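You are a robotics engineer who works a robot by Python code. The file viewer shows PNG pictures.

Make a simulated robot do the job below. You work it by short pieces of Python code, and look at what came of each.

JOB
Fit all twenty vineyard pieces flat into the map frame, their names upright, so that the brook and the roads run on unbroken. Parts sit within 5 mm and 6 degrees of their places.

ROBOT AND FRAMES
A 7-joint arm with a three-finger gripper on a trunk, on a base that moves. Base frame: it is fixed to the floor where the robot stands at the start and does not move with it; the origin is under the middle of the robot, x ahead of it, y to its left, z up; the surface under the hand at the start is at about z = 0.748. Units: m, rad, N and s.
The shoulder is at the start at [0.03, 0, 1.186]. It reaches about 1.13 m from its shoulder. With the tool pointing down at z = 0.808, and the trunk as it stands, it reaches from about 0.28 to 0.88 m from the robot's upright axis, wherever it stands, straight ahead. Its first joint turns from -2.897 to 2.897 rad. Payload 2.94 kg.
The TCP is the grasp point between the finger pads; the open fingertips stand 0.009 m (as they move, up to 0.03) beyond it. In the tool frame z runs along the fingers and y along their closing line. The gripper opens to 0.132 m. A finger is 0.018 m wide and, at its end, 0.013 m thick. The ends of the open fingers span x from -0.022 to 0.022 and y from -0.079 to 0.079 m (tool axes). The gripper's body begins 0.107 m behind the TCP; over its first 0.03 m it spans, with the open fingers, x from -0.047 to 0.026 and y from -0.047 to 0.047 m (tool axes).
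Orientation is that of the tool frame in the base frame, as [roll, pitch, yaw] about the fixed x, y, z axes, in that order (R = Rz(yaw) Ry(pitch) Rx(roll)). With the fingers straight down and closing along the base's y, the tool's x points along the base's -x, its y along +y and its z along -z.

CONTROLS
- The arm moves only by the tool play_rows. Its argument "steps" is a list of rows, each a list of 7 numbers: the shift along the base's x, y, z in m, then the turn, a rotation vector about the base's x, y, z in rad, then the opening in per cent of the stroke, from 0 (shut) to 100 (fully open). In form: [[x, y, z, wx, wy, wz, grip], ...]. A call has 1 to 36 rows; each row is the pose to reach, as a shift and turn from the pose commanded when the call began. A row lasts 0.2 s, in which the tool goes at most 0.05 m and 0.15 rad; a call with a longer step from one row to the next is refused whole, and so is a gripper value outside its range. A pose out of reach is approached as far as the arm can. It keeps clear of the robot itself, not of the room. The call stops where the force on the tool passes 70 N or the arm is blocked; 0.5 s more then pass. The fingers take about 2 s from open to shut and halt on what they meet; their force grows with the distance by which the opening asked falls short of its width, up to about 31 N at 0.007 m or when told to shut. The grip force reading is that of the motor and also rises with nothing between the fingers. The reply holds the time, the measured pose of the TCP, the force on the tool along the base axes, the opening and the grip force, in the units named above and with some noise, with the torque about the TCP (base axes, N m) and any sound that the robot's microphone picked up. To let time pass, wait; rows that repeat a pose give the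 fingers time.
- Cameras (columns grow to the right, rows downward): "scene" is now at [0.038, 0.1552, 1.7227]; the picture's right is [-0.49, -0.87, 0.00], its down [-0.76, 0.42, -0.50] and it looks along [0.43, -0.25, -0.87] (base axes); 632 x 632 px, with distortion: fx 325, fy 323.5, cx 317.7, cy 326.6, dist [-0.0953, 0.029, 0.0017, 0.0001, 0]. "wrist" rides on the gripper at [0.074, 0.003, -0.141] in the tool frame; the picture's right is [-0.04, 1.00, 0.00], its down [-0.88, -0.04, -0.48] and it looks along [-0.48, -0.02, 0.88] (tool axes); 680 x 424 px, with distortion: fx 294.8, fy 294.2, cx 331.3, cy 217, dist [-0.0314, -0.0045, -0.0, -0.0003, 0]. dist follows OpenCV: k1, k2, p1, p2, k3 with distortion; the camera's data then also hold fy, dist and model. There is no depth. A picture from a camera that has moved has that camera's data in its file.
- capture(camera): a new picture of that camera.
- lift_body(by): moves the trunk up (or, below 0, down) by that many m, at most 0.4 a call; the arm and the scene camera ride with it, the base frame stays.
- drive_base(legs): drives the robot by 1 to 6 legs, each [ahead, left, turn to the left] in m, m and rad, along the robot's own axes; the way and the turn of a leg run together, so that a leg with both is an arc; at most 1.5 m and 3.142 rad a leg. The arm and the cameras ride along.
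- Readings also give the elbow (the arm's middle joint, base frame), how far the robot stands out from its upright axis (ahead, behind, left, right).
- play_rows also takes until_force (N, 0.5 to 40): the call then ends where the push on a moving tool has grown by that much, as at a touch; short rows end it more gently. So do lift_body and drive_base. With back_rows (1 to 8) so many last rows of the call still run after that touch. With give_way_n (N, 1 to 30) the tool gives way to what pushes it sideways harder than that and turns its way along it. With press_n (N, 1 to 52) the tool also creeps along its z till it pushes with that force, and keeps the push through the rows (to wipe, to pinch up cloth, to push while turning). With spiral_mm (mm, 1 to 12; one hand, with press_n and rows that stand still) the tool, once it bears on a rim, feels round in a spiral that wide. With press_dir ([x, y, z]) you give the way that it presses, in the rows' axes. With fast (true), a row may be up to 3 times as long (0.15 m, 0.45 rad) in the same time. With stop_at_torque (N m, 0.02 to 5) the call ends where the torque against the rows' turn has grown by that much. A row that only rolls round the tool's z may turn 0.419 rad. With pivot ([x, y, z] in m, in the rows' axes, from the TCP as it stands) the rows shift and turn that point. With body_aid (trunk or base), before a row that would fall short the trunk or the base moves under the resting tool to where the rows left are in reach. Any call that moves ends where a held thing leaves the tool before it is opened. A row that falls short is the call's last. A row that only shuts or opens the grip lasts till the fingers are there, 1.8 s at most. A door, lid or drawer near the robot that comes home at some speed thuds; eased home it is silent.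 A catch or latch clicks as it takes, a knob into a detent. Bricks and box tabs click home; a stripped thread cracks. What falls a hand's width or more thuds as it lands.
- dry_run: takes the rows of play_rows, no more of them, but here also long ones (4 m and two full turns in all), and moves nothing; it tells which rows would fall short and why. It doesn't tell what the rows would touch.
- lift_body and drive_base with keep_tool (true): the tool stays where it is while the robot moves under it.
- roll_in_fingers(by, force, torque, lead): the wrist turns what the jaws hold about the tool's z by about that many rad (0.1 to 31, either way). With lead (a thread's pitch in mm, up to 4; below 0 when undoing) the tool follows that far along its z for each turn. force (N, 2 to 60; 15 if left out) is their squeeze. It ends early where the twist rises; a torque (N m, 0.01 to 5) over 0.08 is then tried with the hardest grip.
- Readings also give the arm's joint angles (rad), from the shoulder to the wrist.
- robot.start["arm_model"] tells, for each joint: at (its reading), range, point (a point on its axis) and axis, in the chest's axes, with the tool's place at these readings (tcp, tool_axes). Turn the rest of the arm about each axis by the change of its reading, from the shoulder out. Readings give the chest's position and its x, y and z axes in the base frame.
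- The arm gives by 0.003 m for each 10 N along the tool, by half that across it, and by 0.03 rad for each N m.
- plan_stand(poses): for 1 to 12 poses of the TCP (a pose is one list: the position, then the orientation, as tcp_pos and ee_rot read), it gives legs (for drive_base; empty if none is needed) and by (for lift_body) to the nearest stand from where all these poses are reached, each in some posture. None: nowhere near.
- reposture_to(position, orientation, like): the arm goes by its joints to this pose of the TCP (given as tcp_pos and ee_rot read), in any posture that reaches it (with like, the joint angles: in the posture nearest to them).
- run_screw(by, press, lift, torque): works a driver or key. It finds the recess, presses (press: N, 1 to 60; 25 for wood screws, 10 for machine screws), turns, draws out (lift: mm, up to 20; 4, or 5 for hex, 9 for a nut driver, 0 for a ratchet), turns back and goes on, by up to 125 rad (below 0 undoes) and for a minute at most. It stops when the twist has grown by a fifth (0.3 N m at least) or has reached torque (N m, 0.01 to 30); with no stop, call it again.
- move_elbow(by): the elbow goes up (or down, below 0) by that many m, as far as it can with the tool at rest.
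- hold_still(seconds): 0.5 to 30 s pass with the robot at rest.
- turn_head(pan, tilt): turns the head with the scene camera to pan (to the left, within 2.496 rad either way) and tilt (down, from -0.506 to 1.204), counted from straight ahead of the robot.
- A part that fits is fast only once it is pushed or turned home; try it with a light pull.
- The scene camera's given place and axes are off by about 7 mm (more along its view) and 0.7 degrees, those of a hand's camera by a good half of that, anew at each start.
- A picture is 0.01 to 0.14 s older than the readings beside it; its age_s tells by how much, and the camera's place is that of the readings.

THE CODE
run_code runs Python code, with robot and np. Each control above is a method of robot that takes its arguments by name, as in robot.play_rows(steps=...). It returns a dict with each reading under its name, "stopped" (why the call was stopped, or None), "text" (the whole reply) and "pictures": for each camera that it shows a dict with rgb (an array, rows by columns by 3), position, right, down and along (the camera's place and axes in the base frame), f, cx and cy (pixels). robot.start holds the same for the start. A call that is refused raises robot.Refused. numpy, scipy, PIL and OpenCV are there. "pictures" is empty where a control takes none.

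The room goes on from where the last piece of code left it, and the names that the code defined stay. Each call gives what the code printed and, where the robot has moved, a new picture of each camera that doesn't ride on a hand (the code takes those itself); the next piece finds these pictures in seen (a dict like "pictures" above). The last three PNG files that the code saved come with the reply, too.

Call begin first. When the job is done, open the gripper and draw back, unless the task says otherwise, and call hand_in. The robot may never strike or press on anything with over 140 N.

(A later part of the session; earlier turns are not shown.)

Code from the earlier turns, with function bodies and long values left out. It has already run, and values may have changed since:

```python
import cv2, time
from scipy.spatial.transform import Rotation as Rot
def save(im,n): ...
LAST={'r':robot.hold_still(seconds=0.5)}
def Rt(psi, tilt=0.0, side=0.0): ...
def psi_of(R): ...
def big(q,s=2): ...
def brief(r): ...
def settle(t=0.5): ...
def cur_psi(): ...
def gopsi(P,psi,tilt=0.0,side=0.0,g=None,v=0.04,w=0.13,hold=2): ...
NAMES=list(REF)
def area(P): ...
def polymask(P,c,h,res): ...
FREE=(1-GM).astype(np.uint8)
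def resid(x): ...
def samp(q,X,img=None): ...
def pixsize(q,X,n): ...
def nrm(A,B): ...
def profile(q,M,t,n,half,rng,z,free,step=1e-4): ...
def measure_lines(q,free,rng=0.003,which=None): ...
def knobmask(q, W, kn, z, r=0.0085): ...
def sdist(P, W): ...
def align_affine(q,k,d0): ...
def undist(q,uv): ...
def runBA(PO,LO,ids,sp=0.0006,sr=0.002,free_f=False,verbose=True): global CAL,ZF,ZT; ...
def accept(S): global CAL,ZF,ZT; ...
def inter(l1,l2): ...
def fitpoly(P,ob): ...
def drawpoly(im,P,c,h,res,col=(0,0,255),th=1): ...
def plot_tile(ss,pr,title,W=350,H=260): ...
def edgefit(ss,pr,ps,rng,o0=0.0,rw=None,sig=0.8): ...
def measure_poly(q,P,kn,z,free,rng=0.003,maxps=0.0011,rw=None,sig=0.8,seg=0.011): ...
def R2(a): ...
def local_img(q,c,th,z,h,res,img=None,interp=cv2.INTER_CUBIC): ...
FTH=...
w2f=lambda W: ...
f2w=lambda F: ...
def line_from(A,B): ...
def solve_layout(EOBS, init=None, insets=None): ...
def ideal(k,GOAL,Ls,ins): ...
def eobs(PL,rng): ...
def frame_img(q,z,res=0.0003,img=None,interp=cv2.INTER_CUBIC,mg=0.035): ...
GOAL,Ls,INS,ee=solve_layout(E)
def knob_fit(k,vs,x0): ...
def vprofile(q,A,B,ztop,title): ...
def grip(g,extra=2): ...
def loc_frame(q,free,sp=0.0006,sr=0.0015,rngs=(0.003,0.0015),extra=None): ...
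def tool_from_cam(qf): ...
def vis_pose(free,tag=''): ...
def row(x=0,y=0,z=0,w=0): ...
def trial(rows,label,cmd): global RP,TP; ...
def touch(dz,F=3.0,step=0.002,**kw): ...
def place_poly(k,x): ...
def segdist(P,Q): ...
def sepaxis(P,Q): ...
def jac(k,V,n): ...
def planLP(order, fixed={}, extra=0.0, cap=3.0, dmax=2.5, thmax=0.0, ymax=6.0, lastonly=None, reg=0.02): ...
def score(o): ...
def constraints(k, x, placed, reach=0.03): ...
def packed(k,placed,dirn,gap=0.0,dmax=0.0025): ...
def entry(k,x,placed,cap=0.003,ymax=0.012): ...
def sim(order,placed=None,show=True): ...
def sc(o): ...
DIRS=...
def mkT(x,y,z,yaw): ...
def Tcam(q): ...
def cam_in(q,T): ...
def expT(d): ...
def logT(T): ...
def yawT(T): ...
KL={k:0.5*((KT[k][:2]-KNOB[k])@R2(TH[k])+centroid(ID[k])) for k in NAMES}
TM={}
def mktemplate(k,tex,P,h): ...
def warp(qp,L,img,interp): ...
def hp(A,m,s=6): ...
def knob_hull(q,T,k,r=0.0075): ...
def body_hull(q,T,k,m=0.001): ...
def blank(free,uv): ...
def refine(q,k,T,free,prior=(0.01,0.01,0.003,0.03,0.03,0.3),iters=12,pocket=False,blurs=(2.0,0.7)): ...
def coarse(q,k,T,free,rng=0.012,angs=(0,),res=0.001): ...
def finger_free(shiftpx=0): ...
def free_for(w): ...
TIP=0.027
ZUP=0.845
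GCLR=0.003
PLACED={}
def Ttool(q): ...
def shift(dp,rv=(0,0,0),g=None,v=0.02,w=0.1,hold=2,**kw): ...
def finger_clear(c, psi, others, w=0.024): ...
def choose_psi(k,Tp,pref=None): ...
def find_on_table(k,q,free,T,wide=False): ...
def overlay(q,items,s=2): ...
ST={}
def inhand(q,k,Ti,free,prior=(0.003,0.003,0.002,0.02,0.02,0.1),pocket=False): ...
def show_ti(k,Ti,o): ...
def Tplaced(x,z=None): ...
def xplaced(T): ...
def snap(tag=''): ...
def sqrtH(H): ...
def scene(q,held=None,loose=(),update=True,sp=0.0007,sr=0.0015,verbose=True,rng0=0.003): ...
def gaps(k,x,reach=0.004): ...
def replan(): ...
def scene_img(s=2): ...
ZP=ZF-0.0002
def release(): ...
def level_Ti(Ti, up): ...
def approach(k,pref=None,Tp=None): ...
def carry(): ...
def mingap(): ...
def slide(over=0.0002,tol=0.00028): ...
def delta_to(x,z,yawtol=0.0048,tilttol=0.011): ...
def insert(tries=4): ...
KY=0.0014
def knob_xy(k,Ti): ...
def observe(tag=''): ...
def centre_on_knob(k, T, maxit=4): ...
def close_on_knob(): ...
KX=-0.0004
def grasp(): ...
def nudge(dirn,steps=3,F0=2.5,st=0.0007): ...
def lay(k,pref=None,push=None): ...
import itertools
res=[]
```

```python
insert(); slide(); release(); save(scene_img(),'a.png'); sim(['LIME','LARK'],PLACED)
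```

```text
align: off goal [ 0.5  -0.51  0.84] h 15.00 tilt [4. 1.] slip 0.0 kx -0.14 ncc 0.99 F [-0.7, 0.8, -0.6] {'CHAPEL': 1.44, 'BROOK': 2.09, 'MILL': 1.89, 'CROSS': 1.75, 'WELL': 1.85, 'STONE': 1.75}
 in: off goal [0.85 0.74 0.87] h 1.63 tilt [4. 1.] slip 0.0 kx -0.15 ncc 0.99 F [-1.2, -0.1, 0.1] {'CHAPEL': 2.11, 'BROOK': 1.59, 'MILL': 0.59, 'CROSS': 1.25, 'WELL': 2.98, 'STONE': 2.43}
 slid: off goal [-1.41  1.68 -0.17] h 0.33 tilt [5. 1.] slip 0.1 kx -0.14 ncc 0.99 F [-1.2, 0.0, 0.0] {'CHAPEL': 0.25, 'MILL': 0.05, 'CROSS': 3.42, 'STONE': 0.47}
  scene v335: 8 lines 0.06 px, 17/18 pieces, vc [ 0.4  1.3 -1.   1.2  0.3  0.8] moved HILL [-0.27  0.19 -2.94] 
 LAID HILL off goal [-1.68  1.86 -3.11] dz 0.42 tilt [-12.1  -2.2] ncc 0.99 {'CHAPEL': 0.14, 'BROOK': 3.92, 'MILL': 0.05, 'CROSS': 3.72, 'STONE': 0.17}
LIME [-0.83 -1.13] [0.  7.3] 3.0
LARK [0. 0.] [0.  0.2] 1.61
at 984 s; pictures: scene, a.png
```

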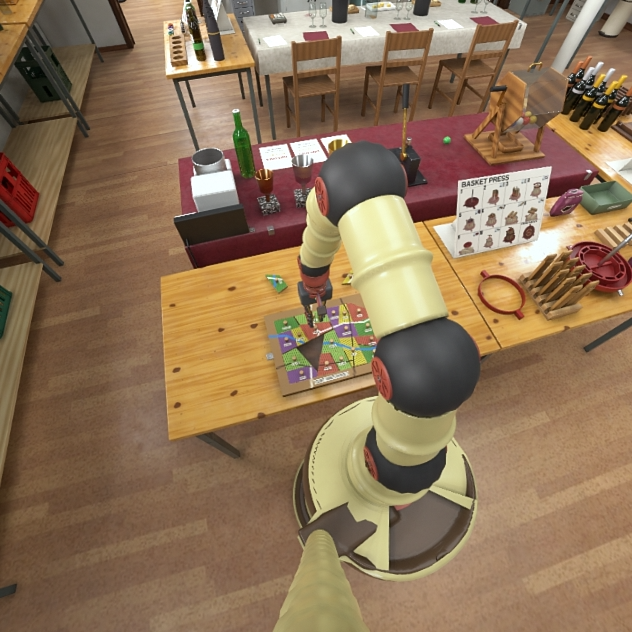

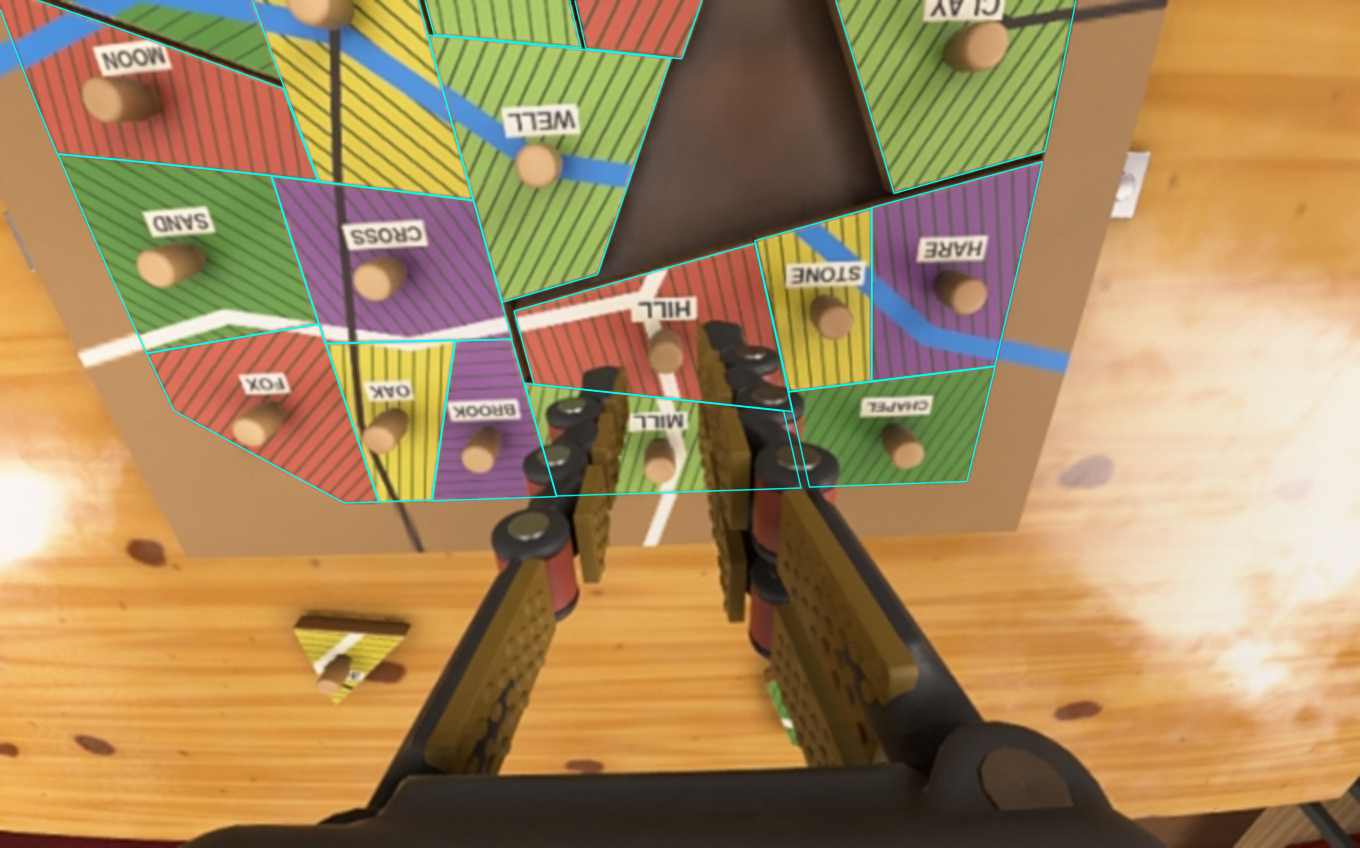

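```python
approach('LIME'); grasp(); carry(); insert(); slide(); nudge((0,-1),steps=1,st=0.001); release(); save(scene_img(),'b.png'); sim(['LARK'],PLACED)
approach('LARK'); grasp(); carry(); save(scene_img(),'a.png')
```

```text
LIME psi pick -3.16 place 0.36 clear 16 233 mm
 found ncc 0.85/0.99 moved [ 0.4 -1.5 -0.5  0.2  0.6  2.5]
  knob off centre [ 0.42 -0.17  0.93] after 3 corrections
  gripped: w 0.0107 knob [-0.22  1.34 30.8 ] ncc 0.96
 target [-0.83 -1.26  0.  ] entry [0.  7.5 0. ] room 3.00
 high: off goal [-1.93  6.54 21.09] h 34.48 tilt [10. -2.] slip 16.1 kx -0.26 ncc 0.96 F [0.3, 0.6, -0.2] {'OWL': 2.47, 'ROSE': 3.23, 'CLAY': 1.8}
 hover: off goal [-0.06  5.86  5.36] h 16.14 tilt [-6.  0.] slip 1.9 kx -0.27 ncc 0.95 F [-0.5, 0.3, -0.2] {'ROSE': 1.89}
 in: off goal [-0.25  6.12  6.15] h 0.73 tilt [-7.  0.] slip 0.6 kx -0.26 ncc 0.95 F [-0.5, 0.2, -0.5] {'ROSE': 2.13}
 slid: off goal [-1.33 -0.56  4.15] h 0.80 tilt [-0. -1.] slip 2.9 kx -0.29 ncc 0.96 F [-0.1, 0.1, -0.5] {'OWL': -0.01, 'ROSE': 0.5, 'CLAY': -0.06}
 slid: off goal [-0.37 -1.82  4.93] h 0.75 tilt [-0. -1.] slip 1.0 kx -0.28 ncc 0.95 F [0.1, 0.0, -0.3] {'OWL': 0.37, 'ROSE': -0.39, 'CLAY': 0.32, 'WELL': 2.83}
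 slid: off goal [-0.41 -2.27  6.02] h 0.27 tilt [-1. -1.] slip 1.1 kx -0.30 ncc 0.95 F [-0.2, 1.1, 0.1] {'OWL': 0.17, 'ROSE': -0.41, 'CLAY': 0.12, 'WELL': 2.72}
 slid: off goal [-0.35 -2.57  0.93] h 0.03 tilt [ 0. -1.] slip 2.9 kx -0.30 ncc 0.95 F [0.0, 0.4, 0.3] {'OWL': 0.09, 'ROSE': -0.21, 'CLAY': 0.03, 'WELL': 2.39}
 nudge: off goal [-0.25 -3.26  4.53] h 0.05 tilt [-1.  0.] slip 4.3 kx -0.33 ncc 0.95 F [2.1, -1.3, 1.4] {'OWL': -0.04, 'ROSE': -0.39, 'CLAY': -0.03, 'WELL': 2.11}
  scene v350: 7 lines 0.06 px, 19/19 pieces, vc [ 0.2 -0.6 -1.2 -0.3  1.1  0.8] moved ROSE [ 0.47 -0.01  0.27] LIME [ 0.32 -0.42 -0.84] 
 LAID LIME off goal [ 0.07 -3.68  3.68] dz -0.20 tilt [-2.4 -1.1] ncc 0.99 {'OWL': 0.05, 'ROSE': -0.37, 'CLAY': 0.07, 'WELL': 1.62}
LARK [0. 0.] [ 0.7 -0.2] 2.22
LARK psi pick 1.41 place -0.24 clear 19 1000 mm
 found ncc 0.89/0.99 moved [-0.3 -0.4  1.3 -0.8  0.1  0.9]
  knob off centre [-0.14  0.21 -0.32] after 1 corrections
  gripped: w 0.0114 knob [-0.97  1.37 29.77] ncc 0.98
  regrip
  knob off centre [ 0.15  0.41 -0.57] after 3 corrections
  gripped: w 0.0111 knob [-0.52  1.36 29.92] ncc 0.98
 target [0. 0. 0.] entry [ 0.7 -0.2  0. ] room 2.22
 high: off goal [1.88 2.26 2.96] h 35.75 tilt [-5.  4.] slip 0.3 kx -0.52 ncc 0.98 F [-0.1, -0.1, 0.3] {'HARE': 0.19, 'WELL': 2.22, 'STONE': 0.3, 'HILL': 0.87}
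 hover: off goal [-0.07 -0.16  3.09] h 15.10 tilt [-5.  4.] slip 0.3 kx -0.52 ncc 0.98 F [-0.2, 0.1, -0.2] {'HARE': 2.08, 'CLAY': 1.62, 'WELL': 3.04, 'STONE': 2.19, 'HILL': 2.77}
at 1063 s; pictures: scene, b.png, a.png
```

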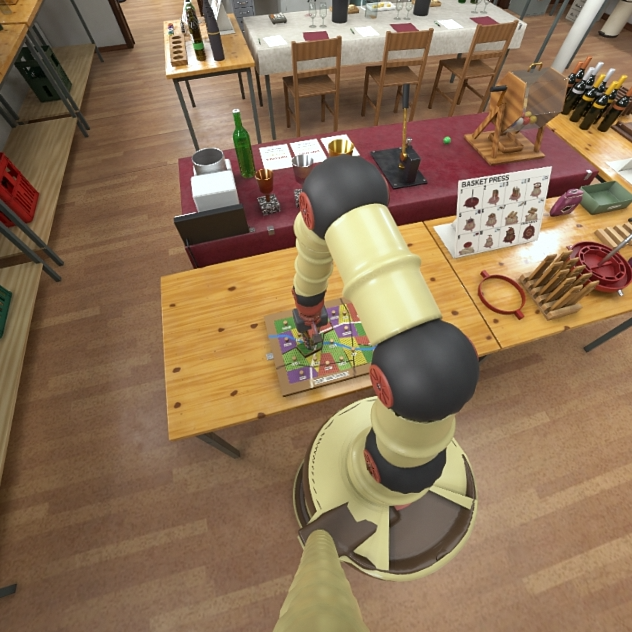

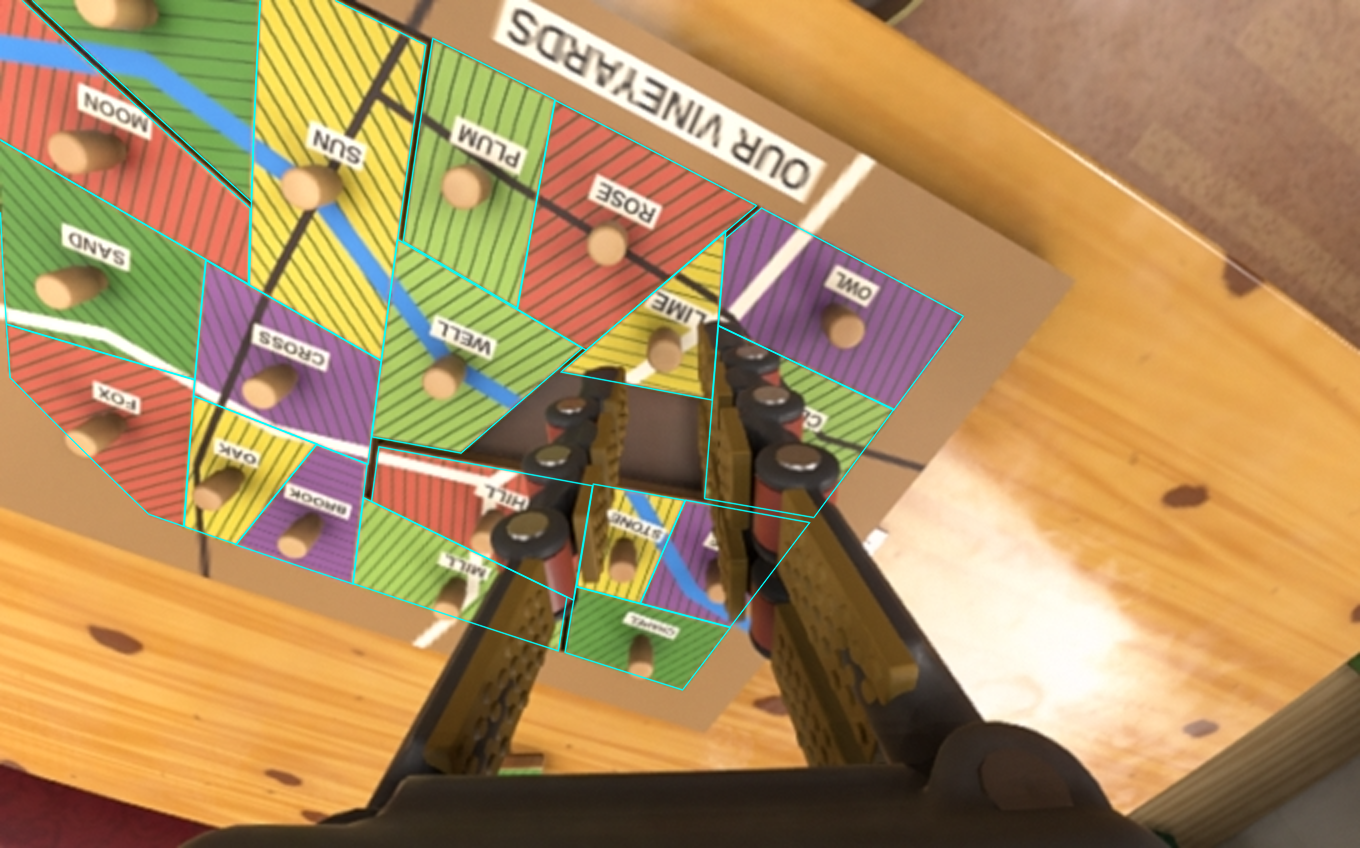

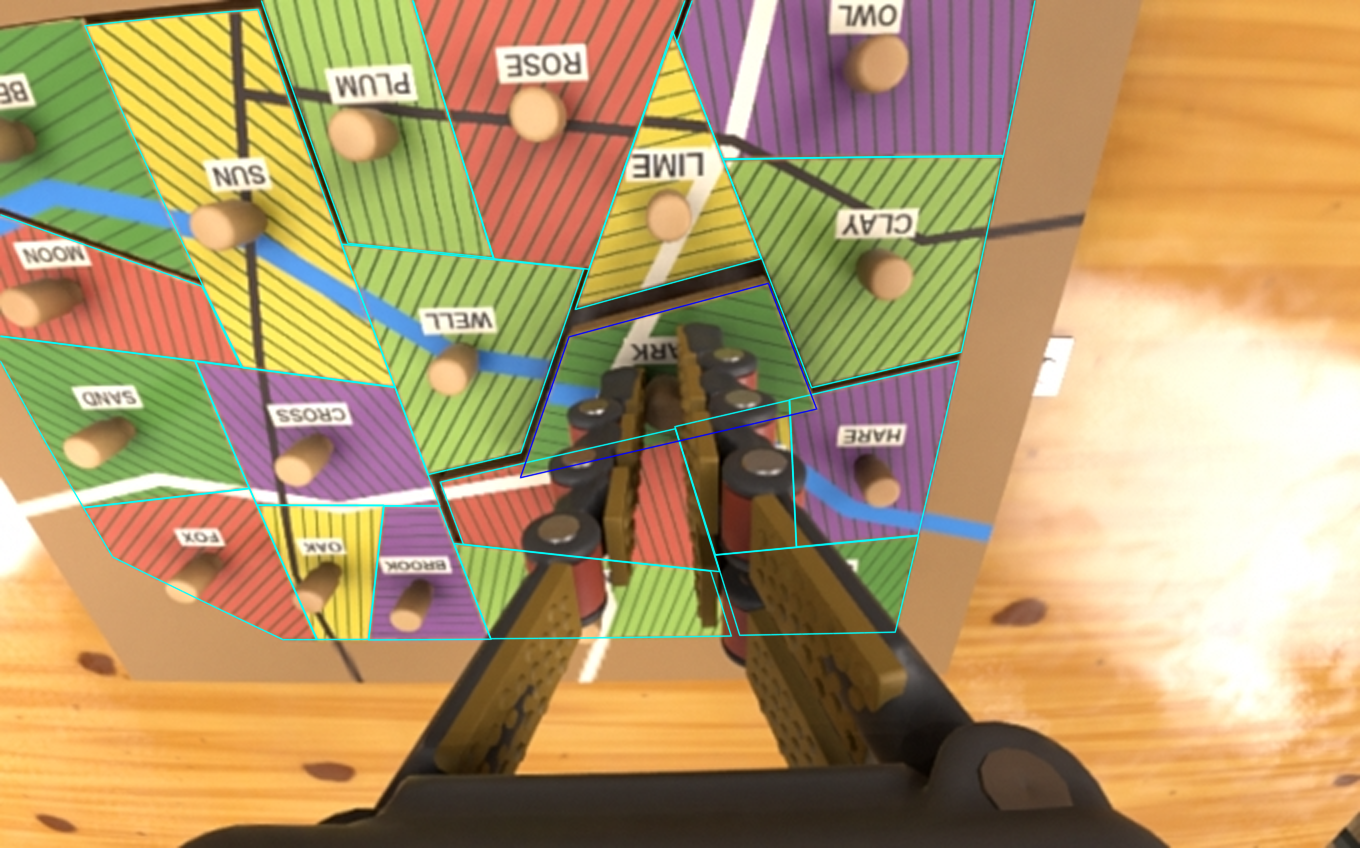

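```python
insert(); slide(); release()
def survey():
    out=[]
    for uv,ps,z in [((0.09,0.17),-0.236,0.86),((0.25,0.17),-0.236,0.86),((0.25,0.07),-0.236,0.86),((0.09,0.07),-0.236,0.86)]:
        c=f2w(uv); gopsi([c[0]+0.035*np.cos(ps),c[1]+0.035*np.sin(ps),z],ps,g=100); settle(); qf,meas=scene(snap('survey'),loose=tuple(NAMES) if False else ()); out.append((qf,meas))
    for k in NAMES:
        Ts=[]
        for qf,meas in out:
            if k in meas and meas[k][2]['n']>0.55*(TM[k]['sd']>0.0008).sum():
                fr=FREE.copy()
                for b_,x in PLACED.items(): blank(fr,knob_hull(qf,Tplaced(x),b_,0.008))
                o=refine(qf,k,Tplaced(PLACED[k]),fr,prior=(0.004,0.004,0.004,0.05,0.05,0.05)); Ts.append(o['T'])
        e=PLACED[k]-GOAL[k]
        print('%-7s off %5.2f %5.2f mm (%.1f) turn %5.2f deg'%(k,e[0]*1e3,e[1]*1e3,np.linalg.norm(e[:2])*1e3,np.degrees(e[2])),'dz',np.round([(T[2,3]-ZP)*1e3 for T in Ts],1),'tilt deg',np.round([np.degrees(np.linalg.norm(T[:2,2])) for T in Ts],1))
    acc=0;wt=0
    for qf,_ in out:
        im,F=frame_img(qf,ZP); m=frame_img(qf,ZP,img=FREE,interp=cv2.INTER_NEAREST)[0].astype(float)
        w=(m/(np.linalg.norm(f2w(F)-qf['position'][:2],axis=-1)+0.01)**30)[...,None]; acc=acc+im*w; wt=wt+w
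    return (acc/np.maximum(wt,1e-30)).astype(np.uint8)
save(survey(),'a.png')
```

```text
in: off goal [ 0.42 -1.02  3.19] h 1.97 tilt [-5.  4.] slip 0.1 kx -0.53 ncc 0.97 F [0.2, 0.2, -0.2] {'HARE': 3.05, 'CLAY': 1.73, 'WELL': 2.24, 'STONE': 3.15, 'LIME': 2.99}
 slid: off goal [-0.14 -0.2   3.58] h 0.34 tilt [-5.  4.] slip 0.4 kx -0.55 ncc 0.98 F [0.2, -0.5, -0.9] {'HARE': 2.15, 'CLAY': 1.57, 'WELL': 3.08, 'STONE': 2.22, 'HILL': 2.72}
  scene v364: 8 lines 0.05 px, 19/20 pieces, vc [ 0.6 -0.5 -0.4 -0.2 -0.   1. ] moved LARK [ -0.8   -0.46 -10.26] 
 LAID LARK off goal [-0.94 -0.66 -6.68] dz 0.53 tilt [10.2 -5.1] ncc 0.99 {'HARE': 1.94, 'CLAY': 0.47, 'WELL': 3.26, 'STONE': 2.18, 'HILL': 3.34, 'LIME': 3.46}
  scene v365: 5 lines 0.06 px, 15/20 pieces, vc [ 0.9  0.6 -0.9 -1.3  0.1  0.9]  
  scene v366: 6 lines 0.15 px, 14/20 pieces, vc [ 0.5  0.5 -0.4 -0.8  0.3  0.9]  
  scene v367: 10 lines 0.07 px, 19/20 pieces, vc [ 0.4  0.3 -0.  -1.4 -1.4 -1.1]  
  scene v368: 8 lines 0.04 px, 19/20 pieces, vc [ 0.4 -0.4 -0.6 -1.6  1.8 -0.2]  
CROSS   off  1.45  1.33 mm (2.0) turn -0.24 deg dz [-0.   0.1  0.2] tilt deg [0.1 0.6 0.4]
HILL    off -1.66  1.93 mm (2.5) turn -0.18 deg dz [0.3 0.1 0.5] tilt deg [0.1 0.1 0.5]
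MILL    off  2.37  0.87 mm (2.5) turn -0.27 deg dz [0.  0.4 0.1] tilt deg [0.2 0.3 0.5]
BEE     off  0.84 -0.43 mm (0.9) turn -0.28 deg dz [0.1 0.3] tilt deg [0.5 0.3]
OWL     off -0.81 -0.56 mm (1.0) turn -0.06 deg dz [0.  0.2] tilt deg [0.1 0.1]
HARE    off -0.70  1.15 mm (1.3) turn -0.14 deg dz [-0.2 -0.3 -0.4  0.1] tilt deg [0.4 0.2 0.3 0.1]
LIME    off  0.02 -3.73 mm (3.7) turn  0.14 deg dz [ 0.2 -0.1] tilt deg [0.3 0.4]
PLUM    off  0.07 -0.91 mm (0.9) turn  0.14 deg dz [0.1 0. ] tilt deg [0.2 0.1]
WELL    off  2.14 -1.30 mm (2.5) turn  0.04 deg dz [-0.  -0.1] tilt deg [0.1 0.2]
LARK    off -0.95 -0.70 mm (1.2) turn -0.39 deg dz [ 0.4  0.2 -0.1] tilt deg [1.9 0.4 0.2]
MOON    off  1.15  1.51 mm (1.9) turn  0.01 deg dz [ 0.  -0.5] tilt deg [0.  0.2]
ROSE    off  0.59 -0.73 mm (0.9) turn -0.19 deg dz [-0.8 -0.3] tilt deg [0.3 0.3]
STONE   off -1.21  1.14 mm (1.7) turn  0.11 deg dz [-0.1 -0.  -0.2] tilt deg [0.3 0.2 0.1]
BROOK   off  1.85  0.97 mm (2.1) turn  0.00 deg dz [0.1 0.4 0.3] tilt deg [0.3 0.4 0.4]
CHAPEL  off -0.76  0.81 mm (1.1) turn -0.17 deg dz [ 0.   0.6 -0.3] tilt deg [0.3 0.3 0.2]
OAK     off  1.32  0.64 mm (1.5) turn  0.06 deg dz [-1.1 -0.1 -0.4] tilt deg [0.6 0.4 0.5]
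SUN     off  1.21  1.79 mm (2.2) turn -0.09 deg dz [-0.1 -0.3] tilt deg [0.3 0.1]
FOX     off  0.99  0.60 mm (1.2) turn -0.06 deg dz [-0.2 -0.   0.1] tilt deg [0.2 0.2 0.2]
CLAY    off -0.86 -1.25 mm (1.5) turn  0.36 deg dz [0.5 0.1] tilt deg [0.1 0. ]
SAND    off  1.02  1.08 mm (1.5) turn -0.00 deg dz [-0.2 -0.1  0.2 -0.4] tilt deg [0.2 0.2 0.2 0.2]
at 1082 s; pictures: scene, a.png
```

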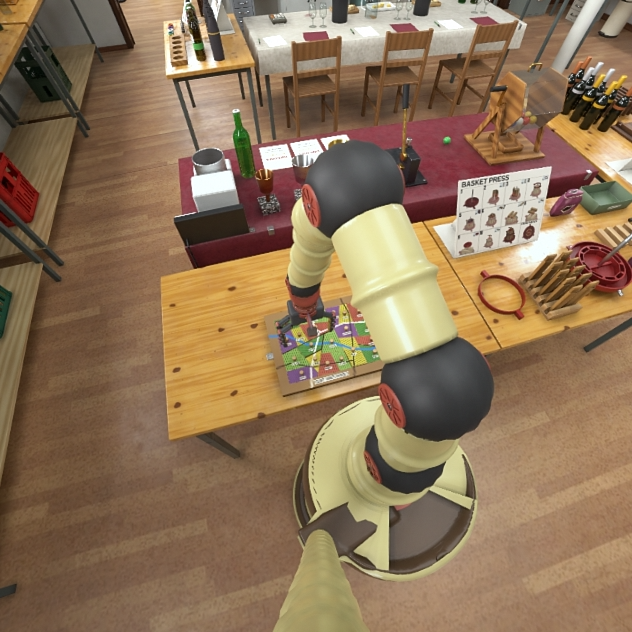

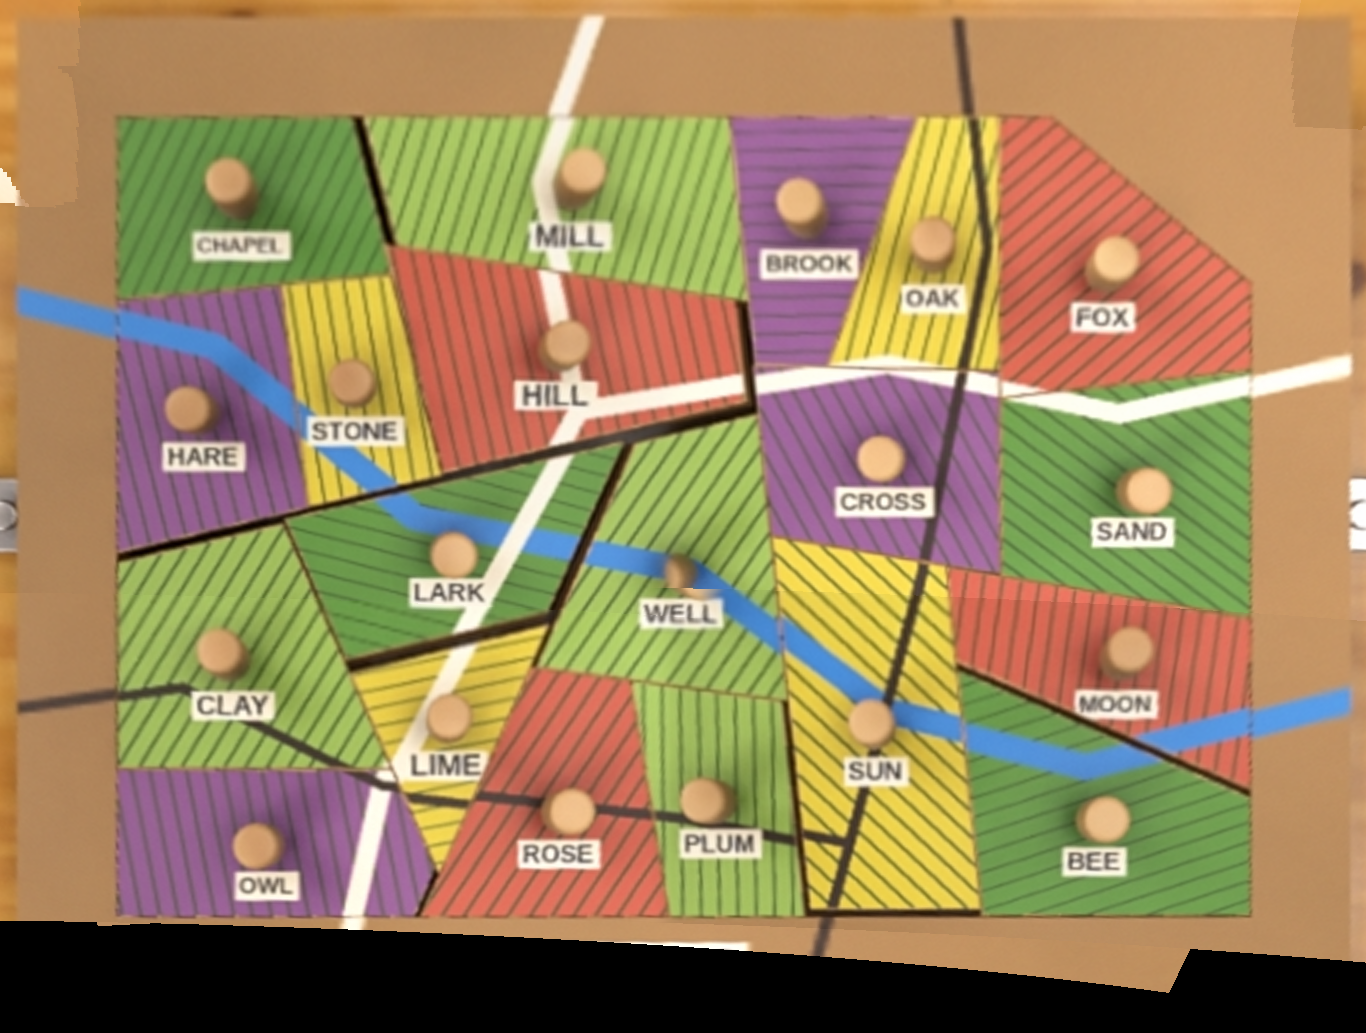

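```python
def adjust(k,tgt=None):
    tgt=GOAL[k] if tgt is None else tgt
    c=f2w(PLACED[k][:2]); oth=[f2w(x[:2]) for b_,x in PLACED.items() if b_!=k]; pref=FTH+np.pi/2
    ps=max(pref+np.arange(-1.5,1.51,0.05),key=lambda a_:min(finger_clear(c,a_,oth,0.024),0.012)*400-abs(a_-pref))
    print(k,'psi %.2f clear %.0f mm'%(ps,finger_clear(c,ps,oth,0.024)*1e3)); assert finger_clear(c,ps,oth,0.024)>0.006 and LAST['r']['tcp_pos'][2]>0.83
    ST.clear(); ST.update(k=k); gopsi([c[0],c[1],ZUP],ps,g=18); grip(18,0); shift([0,0,-0.02]); r=settle()
    qf,meas=scene(snap('pre '+k),verbose=False); assert k in meas
    T=Tplaced(PLACED[k]); Tt=Ttool(qf); Rd=Rt(psi_of(Tt[:3,:3])); kn=T[:3,:3]@np.r_[KL[k],0]+T[:3,3]
    d=kn-Rd@[KX,KY,TIP+GCLR]-Tt[:3,3]; rv=Rot.from_matrix(Rd@Tt[:3,:3].T).as_rotvec()
    if np.linalg.norm(rv)<0.006: rv=rv*0
    assert np.linalg.norm(d[:2])<0.008 and -0.04<d[2]<-0.02,d
    shift([d[0],d[1],-0.005],rv,hold=1); r=touch(d[2]+0.005,4.0,0.004); assert not r['stopped'],r['stopped']
    centre_on_knob(k,T); close_on_knob(); del PLACED[k]
    shift([0,0,0.0011]); observe('held')
    for it in range(4):
        e=tgt-ST['x']; F=np.array(LAST['r']['force']); Fl=np.linalg.norm(F[:2])
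        if np.linalg.norm(e[:2])<0.00045 and abs(e[2])<0.008 and Fl<2.5: break
        d,rv=delta_to(tgt,ZP+0.0005,yawtol=0.008)
        if it>0: d[:2]*=0.7
        if Fl>2: d[:2]+=F[:2]/6700*(1-1.0/Fl)
        shift(d,rv,v=0.001); observe('slid')
    if ST['h']>0.0005: shift([0,0,-ST['h']-0.0003]); observe('down')
    release()
adjust('LIME'); adjust('HILL'); save(scene_img(),'a.png')
```

```text
LIME psi -0.14 clear 12 mm
  knob off centre [ 0.14  0.91 -0.22] after 1 corrections
  gripped: w 0.0114 knob [-0.9   1.28 30.11] ncc 0.96
 held: off goal [  0.77  -2.53 -24.48] h 1.08 tilt [-0. -1.] slip -0.9 kx -0.90 ncc 0.96 F [0.8, -0.5, -1.2] {'OWL': 0.23, 'ROSE': 0.2, 'CLAY': 0.95, 'WELL': 0.31, 'LARK': 2.42}
 slid: off goal [ -0.28  -0.09 -24.34] h 1.03 tilt [ 1. -2.] slip -23.9 kx -0.77 ncc 0.96 F [1.4, -0.5, -0.2] {'OWL': 0.14, 'ROSE': 2.19, 'CLAY': 0.88, 'WELL': 2.24, 'LARK': -0.19}
 slid: off goal [  0.44   0.11 -21.35] h 0.62 tilt [-4.  4.] slip -20.0 kx -0.68 ncc 0.95 F [0.5, -0.9, 0.4] {'OWL': 1.0, 'ROSE': 1.69, 'CLAY': 1.66, 'WELL': 1.77, 'LARK': -0.14}
 slid: off goal [ -0.45  -0.51 -10.04] h 0.24 tilt [5. 0.] slip -6.1 kx -0.62 ncc 0.95 F [0.0, 0.6, -0.1] {'OWL': 0.4, 'ROSE': 2.51, 'CLAY': 0.71, 'WELL': 2.78, 'LARK': 0.52}
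 slid: off goal [-0.26 -0.02 -3.5 ] h 0.81 tilt [ 2. -7.] slip -2.0 kx -0.60 ncc 0.95 F [-0.5, -0.3, -0.1] {'OWL': 1.06, 'ROSE': 2.69, 'CLAY': 1.13, 'WELL': 3.06, 'LARK': 0.38}
 down: off goal [-0.2  -0.46 -5.91] h 0.04 tilt [ 1. -6.] slip -2.8 kx -0.57 ncc 0.95 F [0.7, 0.6, 1.3] {'OWL': 0.83, 'ROSE': 2.39, 'CLAY': 1.0, 'WELL': 2.73, 'LARK': 0.92}
  scene v379: 10 lines 0.03 px, 18/20 pieces, vc [ 0.7 -0.8 -1.  -0.5 -0.3  0.5] moved LIME [ 0.13 -0.23 -1.8 ] 
 LAID LIME off goal [-0.07 -0.69 -7.71] dz 0.41 tilt [  0.1 -22.6] ncc 0.98 {'OWL': 0.76, 'ROSE': 2.16, 'CLAY': 1.0, 'WELL': 2.47, 'LARK': 1.25}
HILL psi -0.24 clear 19 mm
  knob off centre [ 0.09 -0.1  -0.26] after 1 corrections
  gripped: w 0.0117 knob [ 0.4   1.52 29.98] ncc 0.99
 held: off goal [-1.35  1.42  3.87] h 1.46 tilt [-0.  2.] slip -0.5 kx 0.40 ncc 0.99 F [-0.7, -0.6, -0.7] {'CHAPEL': 0.25, 'MILL': 0.11, 'CROSS': 3.36, 'STONE': 0.42, 'LARK': 2.25}
 slid: off goal [-0.35 -0.05 17.36] h 0.58 tilt [-1.  1.] slip 12.0 kx 0.33 ncc 0.99 F [-0.4, 0.1, -0.4] {'CHAPEL': 0.2, 'BROOK': 2.74, 'MILL': 0.72, 'CROSS': 2.21, 'WELL': 2.37, 'STONE': 0.51, 'LARK': 0.35}
 slid: off goal [-0.8  -0.11  9.29] h 0.22 tilt [0. 0.] slip 9.6 kx 0.29 ncc 0.99 F [0.3, -0.4, 0.4] {'CHAPEL': 0.1, 'BROOK': 3.23, 'MILL': 1.25, 'CROSS': 2.83, 'WELL': 2.28, 'STONE': 0.34, 'LARK': 0.71}
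 slid: off goal [ 0.22  0.26 23.34] h 1.00 tilt [1. 0.] slip 23.1 kx 0.20 ncc 0.99 F [-0.1, 0.7, 0.2] {'CHAPEL': 0.56, 'BROOK': 2.09, 'MILL': -0.0, 'CROSS': 1.51, 'WELL': 2.62, 'STONE': 0.9, 'LARK': 0.31}
 slid: off goal [ 0.35 -0.07 20.37] h 0.92 tilt [-7.  2.] slip 19.2 kx 0.13 ncc 0.99 F [0.1, 0.6, 1.0] {'CHAPEL': 0.73, 'BROOK': 2.02, 'MILL': 0.44, 'CROSS': 1.45, 'WELL': 2.23, 'STONE': 1.04, 'LARK': 0.39}
 down: off goal [-0.12 -0.06 25.3 ] h 0.52 tilt [-7.  1.] slip 5.7 kx 0.09 ncc 0.99 F [0.7, -0.7, 0.6] {'CHAPEL': 0.06, 'BROOK': 2.43, 'MILL': 0.28, 'CROSS': 1.83, 'WELL': 2.44, 'STONE': 0.41, 'LARK': 0.32}
  scene v390: 8 lines 0.06 px, 19/20 pieces, vc [ 1.  -1.1 -0.7 -0.2 -0.9 -0.1] moved LARK [ 0.05 -0.25 -1.86] HILL [ 0.23 -0.31 -3.92] 
 LAID HILL off goal [ 0.1  -0.37 21.38] dz 0.31 tilt [-1.1 -1. ] ncc 0.99 {'CHAPEL': 0.36, 'BROOK': 2.29, 'MILL': 0.72, 'CROSS': 1.69, 'WELL': 2.03, 'STONE': 0.69, 'LARK': 0.39}
at 1128 s; pictures: scene, a.png
```

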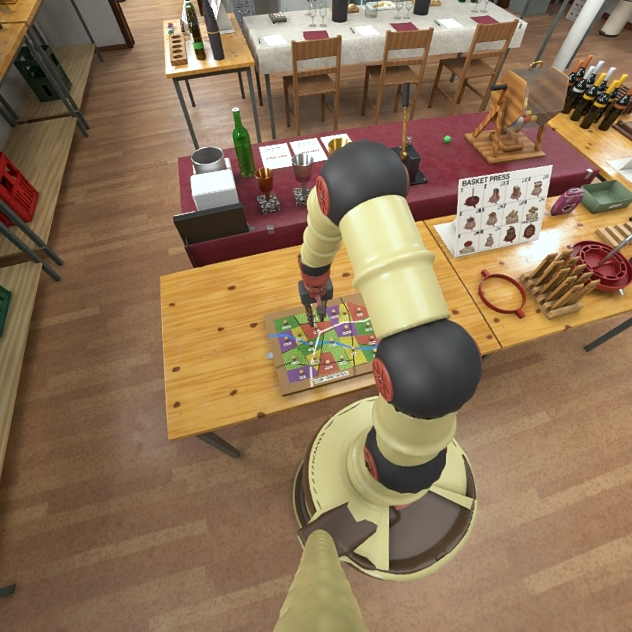

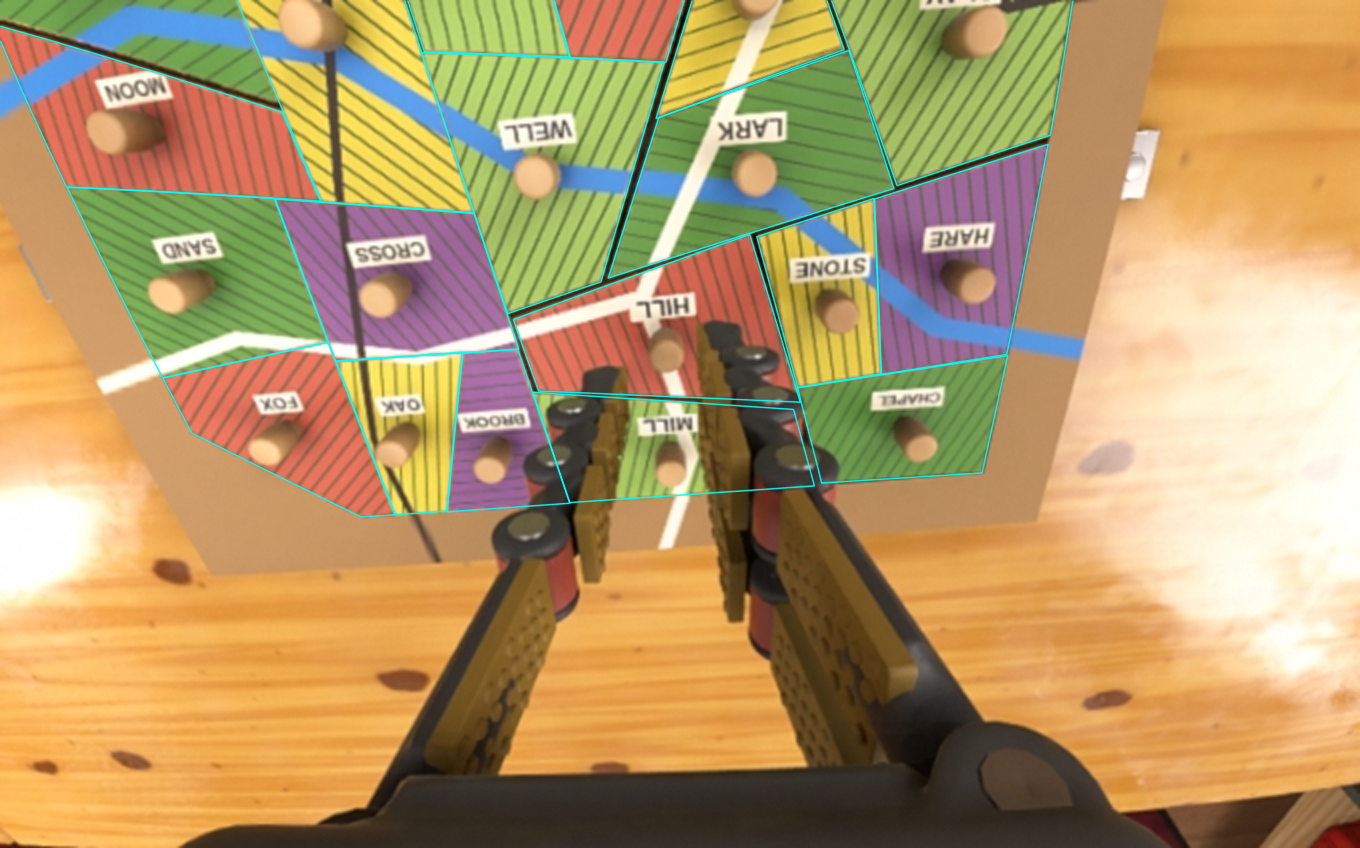

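```python
_close=close_on_knob
def close_seated():
    k=ST['k']
    for t in range(3):
        w,kn=_close()
        if w<=0.0112 or t==2: return w,kn
        print('  regrip'); grip(18,2); centre_on_knob(k,ST['T'])
close_on_knob=close_seated
adjust('MILL'); adjust('WELL'); adjust('SUN'); save(scene_img(),'a.png')
print({k:np.round((PLACED[k]-GOAL[k])*1e3,1).tolist() for k in PLACED})
```

```text
MILL psi -0.24 clear 21 mm
  knob off centre [ 0.03 -0.46  0.13] after 0 corrections
  gripped: w 0.0112 knob [-0.66  1.37 30.25] ncc 0.96
 held: off goal [ 1.77  0.83 -4.8 ] h 1.29 tilt [-3. -1.] slip -0.1 kx -0.66 ncc 0.96 F [-0.4, 0.4, -0.6] {'Wt': -0.43, 'CHAPEL': 2.86, 'BROOK': 0.58, 'HILL': 0.68}
 slid: off goal [-0.29 -0.21 -4.06] h 0.10 tilt [-4. -0.] slip 0.2 kx -0.66 ncc 0.96 F [-1.0, 0.5, 0.1] {'Wt': 0.64, 'CHAPEL': 0.56, 'BROOK': 2.75, 'HILL': -0.0}
  scene v396: 7 lines 0.05 px, 12/20 pieces, vc [ 1.  -0.5 -1.4  1.5  2.1 -0.3] moved MILL [-0.47 -0.21 -0.71] 
 LAID MILL off goal [-0.77 -0.41 -4.77] dz 0.15 tilt [1.1 1.8] ncc 0.98 {'Wt': 0.81, 'CHAPEL': 0.2, 'BROOK': 3.23, 'HILL': -0.03}
WELL psi -0.24 clear 30 mm
  knob off centre [ 0.17  0.36 -1.17] after 0 corrections
  gripped: w 0.0112 knob [-0.36  1.21 29.23] ncc 0.97
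 held: off goal [ 2.07 -0.63  1.04] h 0.61 tilt [-0. -2.] slip -0.0 kx -0.36 ncc 0.97 F [1.0, 0.5, -0.4] {'ROSE': 0.6, 'CROSS': 0.08, 'SUN': -0.09, 'PLUM': 0.96, 'LARK': 2.01, 'LIME': 2.34, 'HILL': 1.1}
 slid: off goal [0.35 0.11 1.04] h 0.10 tilt [ 1. -1.] slip 0.1 kx -0.35 ncc 0.97 F [0.1, -0.2, 0.0] {'ROSE': 1.11, 'CROSS': 1.73, 'SUN': 1.52, 'PLUM': 1.48, 'LARK': 0.13, 'LIME': 0.47, 'HILL': 0.02}
  scene v402: 8 lines 0.02 px, 19/20 pieces, vc [ 2.   1.1  0.   0.1  0.7 -1.9] moved HILL [-0.06  0.72 -0.56] WELL [-0.06  0.75 -1.  ] 
 LAID WELL off goal [0.29 0.86 0.05] dz -0.05 tilt [-0.8 -0.7] ncc 0.99 {'ROSE': 1.92, 'CROSS': 1.71, 'SUN': 1.55, 'PLUM': 2.21, 'LARK': 0.12, 'LIME': 0.08, 'HILL': -0.02}
SUN psi -0.79 clear 13 mm
  knob off centre [-0.24 -0.02 -0.08] after 2 corrections
  gripped: w 0.011 knob [-0.83  1.34 30.41] ncc 0.97
 held: off goal [ 0.93  1.7  -8.7 ] h -0.32 tilt [-0.  1.] slip -0.7 kx -0.83 ncc 0.97 F [0.1, -0.8, 1.4] {'Wb': 2.12, 'CROSS': 0.03, 'MOON': 0.35, 'BEE': 0.42, 'PLUM': 0.11, 'WELL': 1.36}
 slid: off goal [  0.1    0.47 -30.76] h -0.19 tilt [-1.  2.] slip -21.7 kx -0.72 ncc 0.97 F [0.6, -0.4, -0.1] {'Wb': 0.21, 'CROSS': 0.5, 'MOON': 0.29, 'BEE': 0.99, 'PLUM': 0.09, 'WELL': 0.74}
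 slid: off goal [ -0.39  -0.12 -11.68] h 0.56 tilt [-1.  1.] slip -16.5 kx -0.65 ncc 0.97 F [0.5, -0.1, -0.4] {'Wb': 0.2, 'CROSS': 1.92, 'MOON': 1.72, 'BEE': 1.87, 'PLUM': 0.25, 'WELL': 0.0}
 slid: off goal [-0.49 -0.21 -8.17] h 0.90 tilt [-0.  1.] slip -5.4 kx -0.61 ncc 0.97 F [0.0, 0.3, 0.2] {'Wb': 0.22, 'CROSS': 2.18, 'MOON': 2.0, 'BEE': 2.03, 'PLUM': 0.24, 'WELL': -0.01}
 slid: off goal [  0.37  -0.17 -10.18] h 0.34 tilt [-1.  1.] slip -3.0 kx -0.59 ncc 0.97 F [1.7, 0.1, 0.0] {'Wb': 0.19, 'CROSS': 1.91, 'MOON': 1.02, 'BEE': 1.14, 'PLUM': 1.17, 'WELL': 0.91}
  scene v413: 6 lines 0.03 px, 18/20 pieces, vc [ 0.3 -0.2 -0.6 -0.4 -0.1 -0.6] moved SUN [-0.12 -0.09  3.09] 
 LAID SUN off goal [ 0.26 -0.26 -7.09] dz -0.40 tilt [-0.9  2.7] ncc 0.98 {'Wb': 0.2, 'CROSS': 2.19, 'MOON': 1.3, 'BEE': 1.32, 'PLUM': 1.0, 'WELL': 0.74}
{'CHAPEL': [-0.6, 0.2, -9.9], 'OWL': [-0.8, -0.5, -1.4], 'FOX': [1.0, 0.5, -1.0], 'OAK': [1.4, 0.6, 0.3], 'BROOK': [1.8, 0.9, -1.3], 'HARE': [-0.6, 0.7, -5.5], 'ROSE': [0.1, -0.1, -19.8], 'SAND': [1.0, 1.0, 0.9], 'CLAY': [-0.8, -1.2, 6.6], 'CROSS': [1.3, 1.4, -2.9], 'MOON': [1.2, 1.4, 1.0], 'BEE': [0.9, -0.4, -6.1], 'PLUM': [-0.5, -0.4, -14.0], 'STONE': [-1.0, 0.1, -1.0], 'LARK': [-0.9, -1.1, -14.0], 'LIME': [-0.3, -0.7, -5.0], 'HILL': [-0.2, 0.1, 9.0], 'MILL': [-0.7, -0.0, 0.9], 'WELL': [0.2, 0.9, -2.8], 'SUN': [0.3, -0.3, -7.1]}
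at 1189 s; pictures: scene, a.png
```

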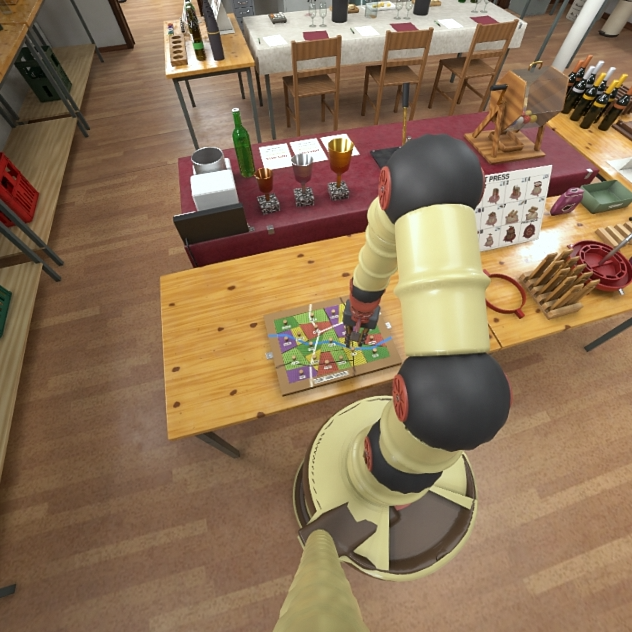

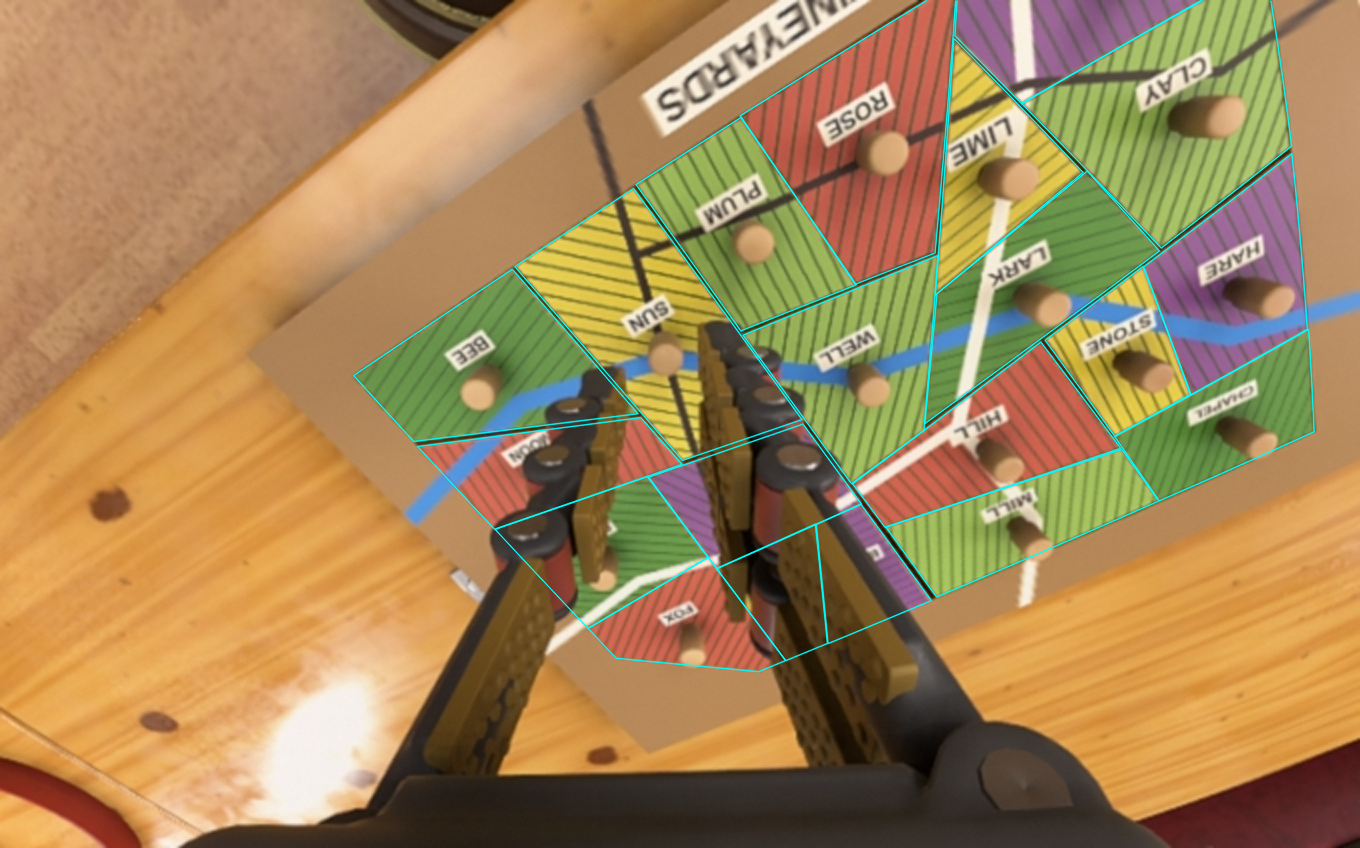

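```python
im=survey()
c=f2w([0.17,0.12]); gopsi([c[0]+0.0,c[1]-0.0,0.93],-0.236,tilt=0.1,g=100); settle(); qf,_=scene(snap('final'))
save(im,'a.png'); save(big(qf)[::-1,::-1].copy(),'b.png')
r=gopsi([0.478,-0.143,1.06],0.0,g=100); r=settle(2.0); brief(r)
```

```text
scene v414: 5 lines 0.02 px, 15/20 pieces, vc [ 0.2 -0.1 -1.1 -1.   2.1  0.1]  
  scene v415: 6 lines 0.07 px, 15/20 pieces, vc [-0.4  0.  -0.7 -0.7  1.2 -0.4]  
  scene v416: 10 lines 0.04 px, 19/20 pieces, vc [ 0.2 -0.3  0.6 -0.3 -0.5 -0.2]  
  scene v417: 9 lines 0.04 px, 19/20 pieces, vc [ 1.3  0.5 -0.3  0.6  1.  -0.7]  
CROSS   off  1.44  1.36 mm (2.0) turn -0.28 deg dz [-0.1  0.1  0.3] tilt deg [0.2 0.7 0.5]
HILL    off -0.19  0.09 mm (0.2) turn  0.51 deg dz [0.3 0.5 0.6] tilt deg [0.1 0.2 0.6]
MILL    off -0.64 -0.02 mm (0.6) turn  0.05 deg dz [0.  0.4 0.2] tilt deg [0.2 0.1 0.5]
BEE     off  0.79 -0.46 mm (0.9) turn -0.35 deg dz [0.1 0.2] tilt deg [0.7 0.3]
OWL     off -0.86 -0.57 mm (1.0) turn -0.08 deg dz [-0.1  0.1] tilt deg [0.1 0.1]
HARE    off -0.60  0.63 mm (0.9) turn -0.33 deg dz [-0.  -0.4 -0.3  0.1] tilt deg [0.1 0.2 0.3 0.3]
LIME    off -0.31 -0.76 mm (0.8) turn -0.31 deg dz [-0.3 -0.2] tilt deg [0.4 0.4]
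PLUM    off -0.55 -0.48 mm (0.7) turn -0.85 deg dz [-0.2 -0.5] tilt deg [0.4 0.4]
WELL    off  0.15  0.82 mm (0.8) turn -0.17 deg dz [0.  0.2 0. ] tilt deg [0.2 0.2 0.2]
LARK    off -0.94 -1.20 mm (1.5) turn -0.79 deg dz [ 0.3 -0.1  0.1  0.3] tilt deg [1.8 0.1 0.4 0.2]
MOON    off  1.17  1.38 mm (1.8) turn -0.04 deg dz [-0.  -0.2] tilt deg [0.2 0.1]
ROSE    off  0.06 -0.18 mm (0.2) turn -1.14 deg dz [-0.7 -0.5] tilt deg [0.3 0.3]
STONE   off -1.03  0.05 mm (1.0) turn -0.10 deg dz [-0.1 -0.  -0.1] tilt deg [0.2 0.2 0.2]
BROOK   off  1.88  0.94 mm (2.1) turn -0.01 deg dz [-0.3  0.6 -0.9] tilt deg [0.4 0.6 0.4]
CHAPEL  off -0.55  0.28 mm (0.6) turn -0.52 deg dz [0.1 0.1 1.4] tilt deg [0.1 0.2 0.6]
OAK     off  1.34  0.61 mm (1.5) turn  0.02 deg dz [-1.1 -0.1 -0.2] tilt deg [0.5 0.4 0.2]
SUN     off  0.23 -0.33 mm (0.4) turn -0.46 deg dz [-0.1 -0.3] tilt deg [0.4 0.2]
FOX     off  1.04  0.54 mm (1.2) turn -0.05 deg dz [-0.1 -0.  -0.1] tilt deg [0.2 0.5 0.1]
CLAY    off -0.90 -1.25 mm (1.5) turn  0.37 deg dz [0.5 0.1] tilt deg [0.1 0.2]
SAND    off  1.00  0.97 mm (1.4) turn -0.01 deg dz [-0.2 -0.   0.1 -0.3] tilt deg [0.1 0.6 0.3 0.1]
  scene v418: 11 lines 0.05 px, 20/20 pieces, vc [ 0.9 -0.4 -0.9 -0.8 -0.  -0.9]  
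1206.2 [0.4759, -0.1444, 1.0634] [3.139, 0.003, 3.14] F [0.1, -0.2, 0.0] w 0.1321 0.0 q [0.319, -0.044, 0.55, 1.81, 0.003, 0.822, -0.325]
at 1206 s; pictures: scene, a.png, b.png
```

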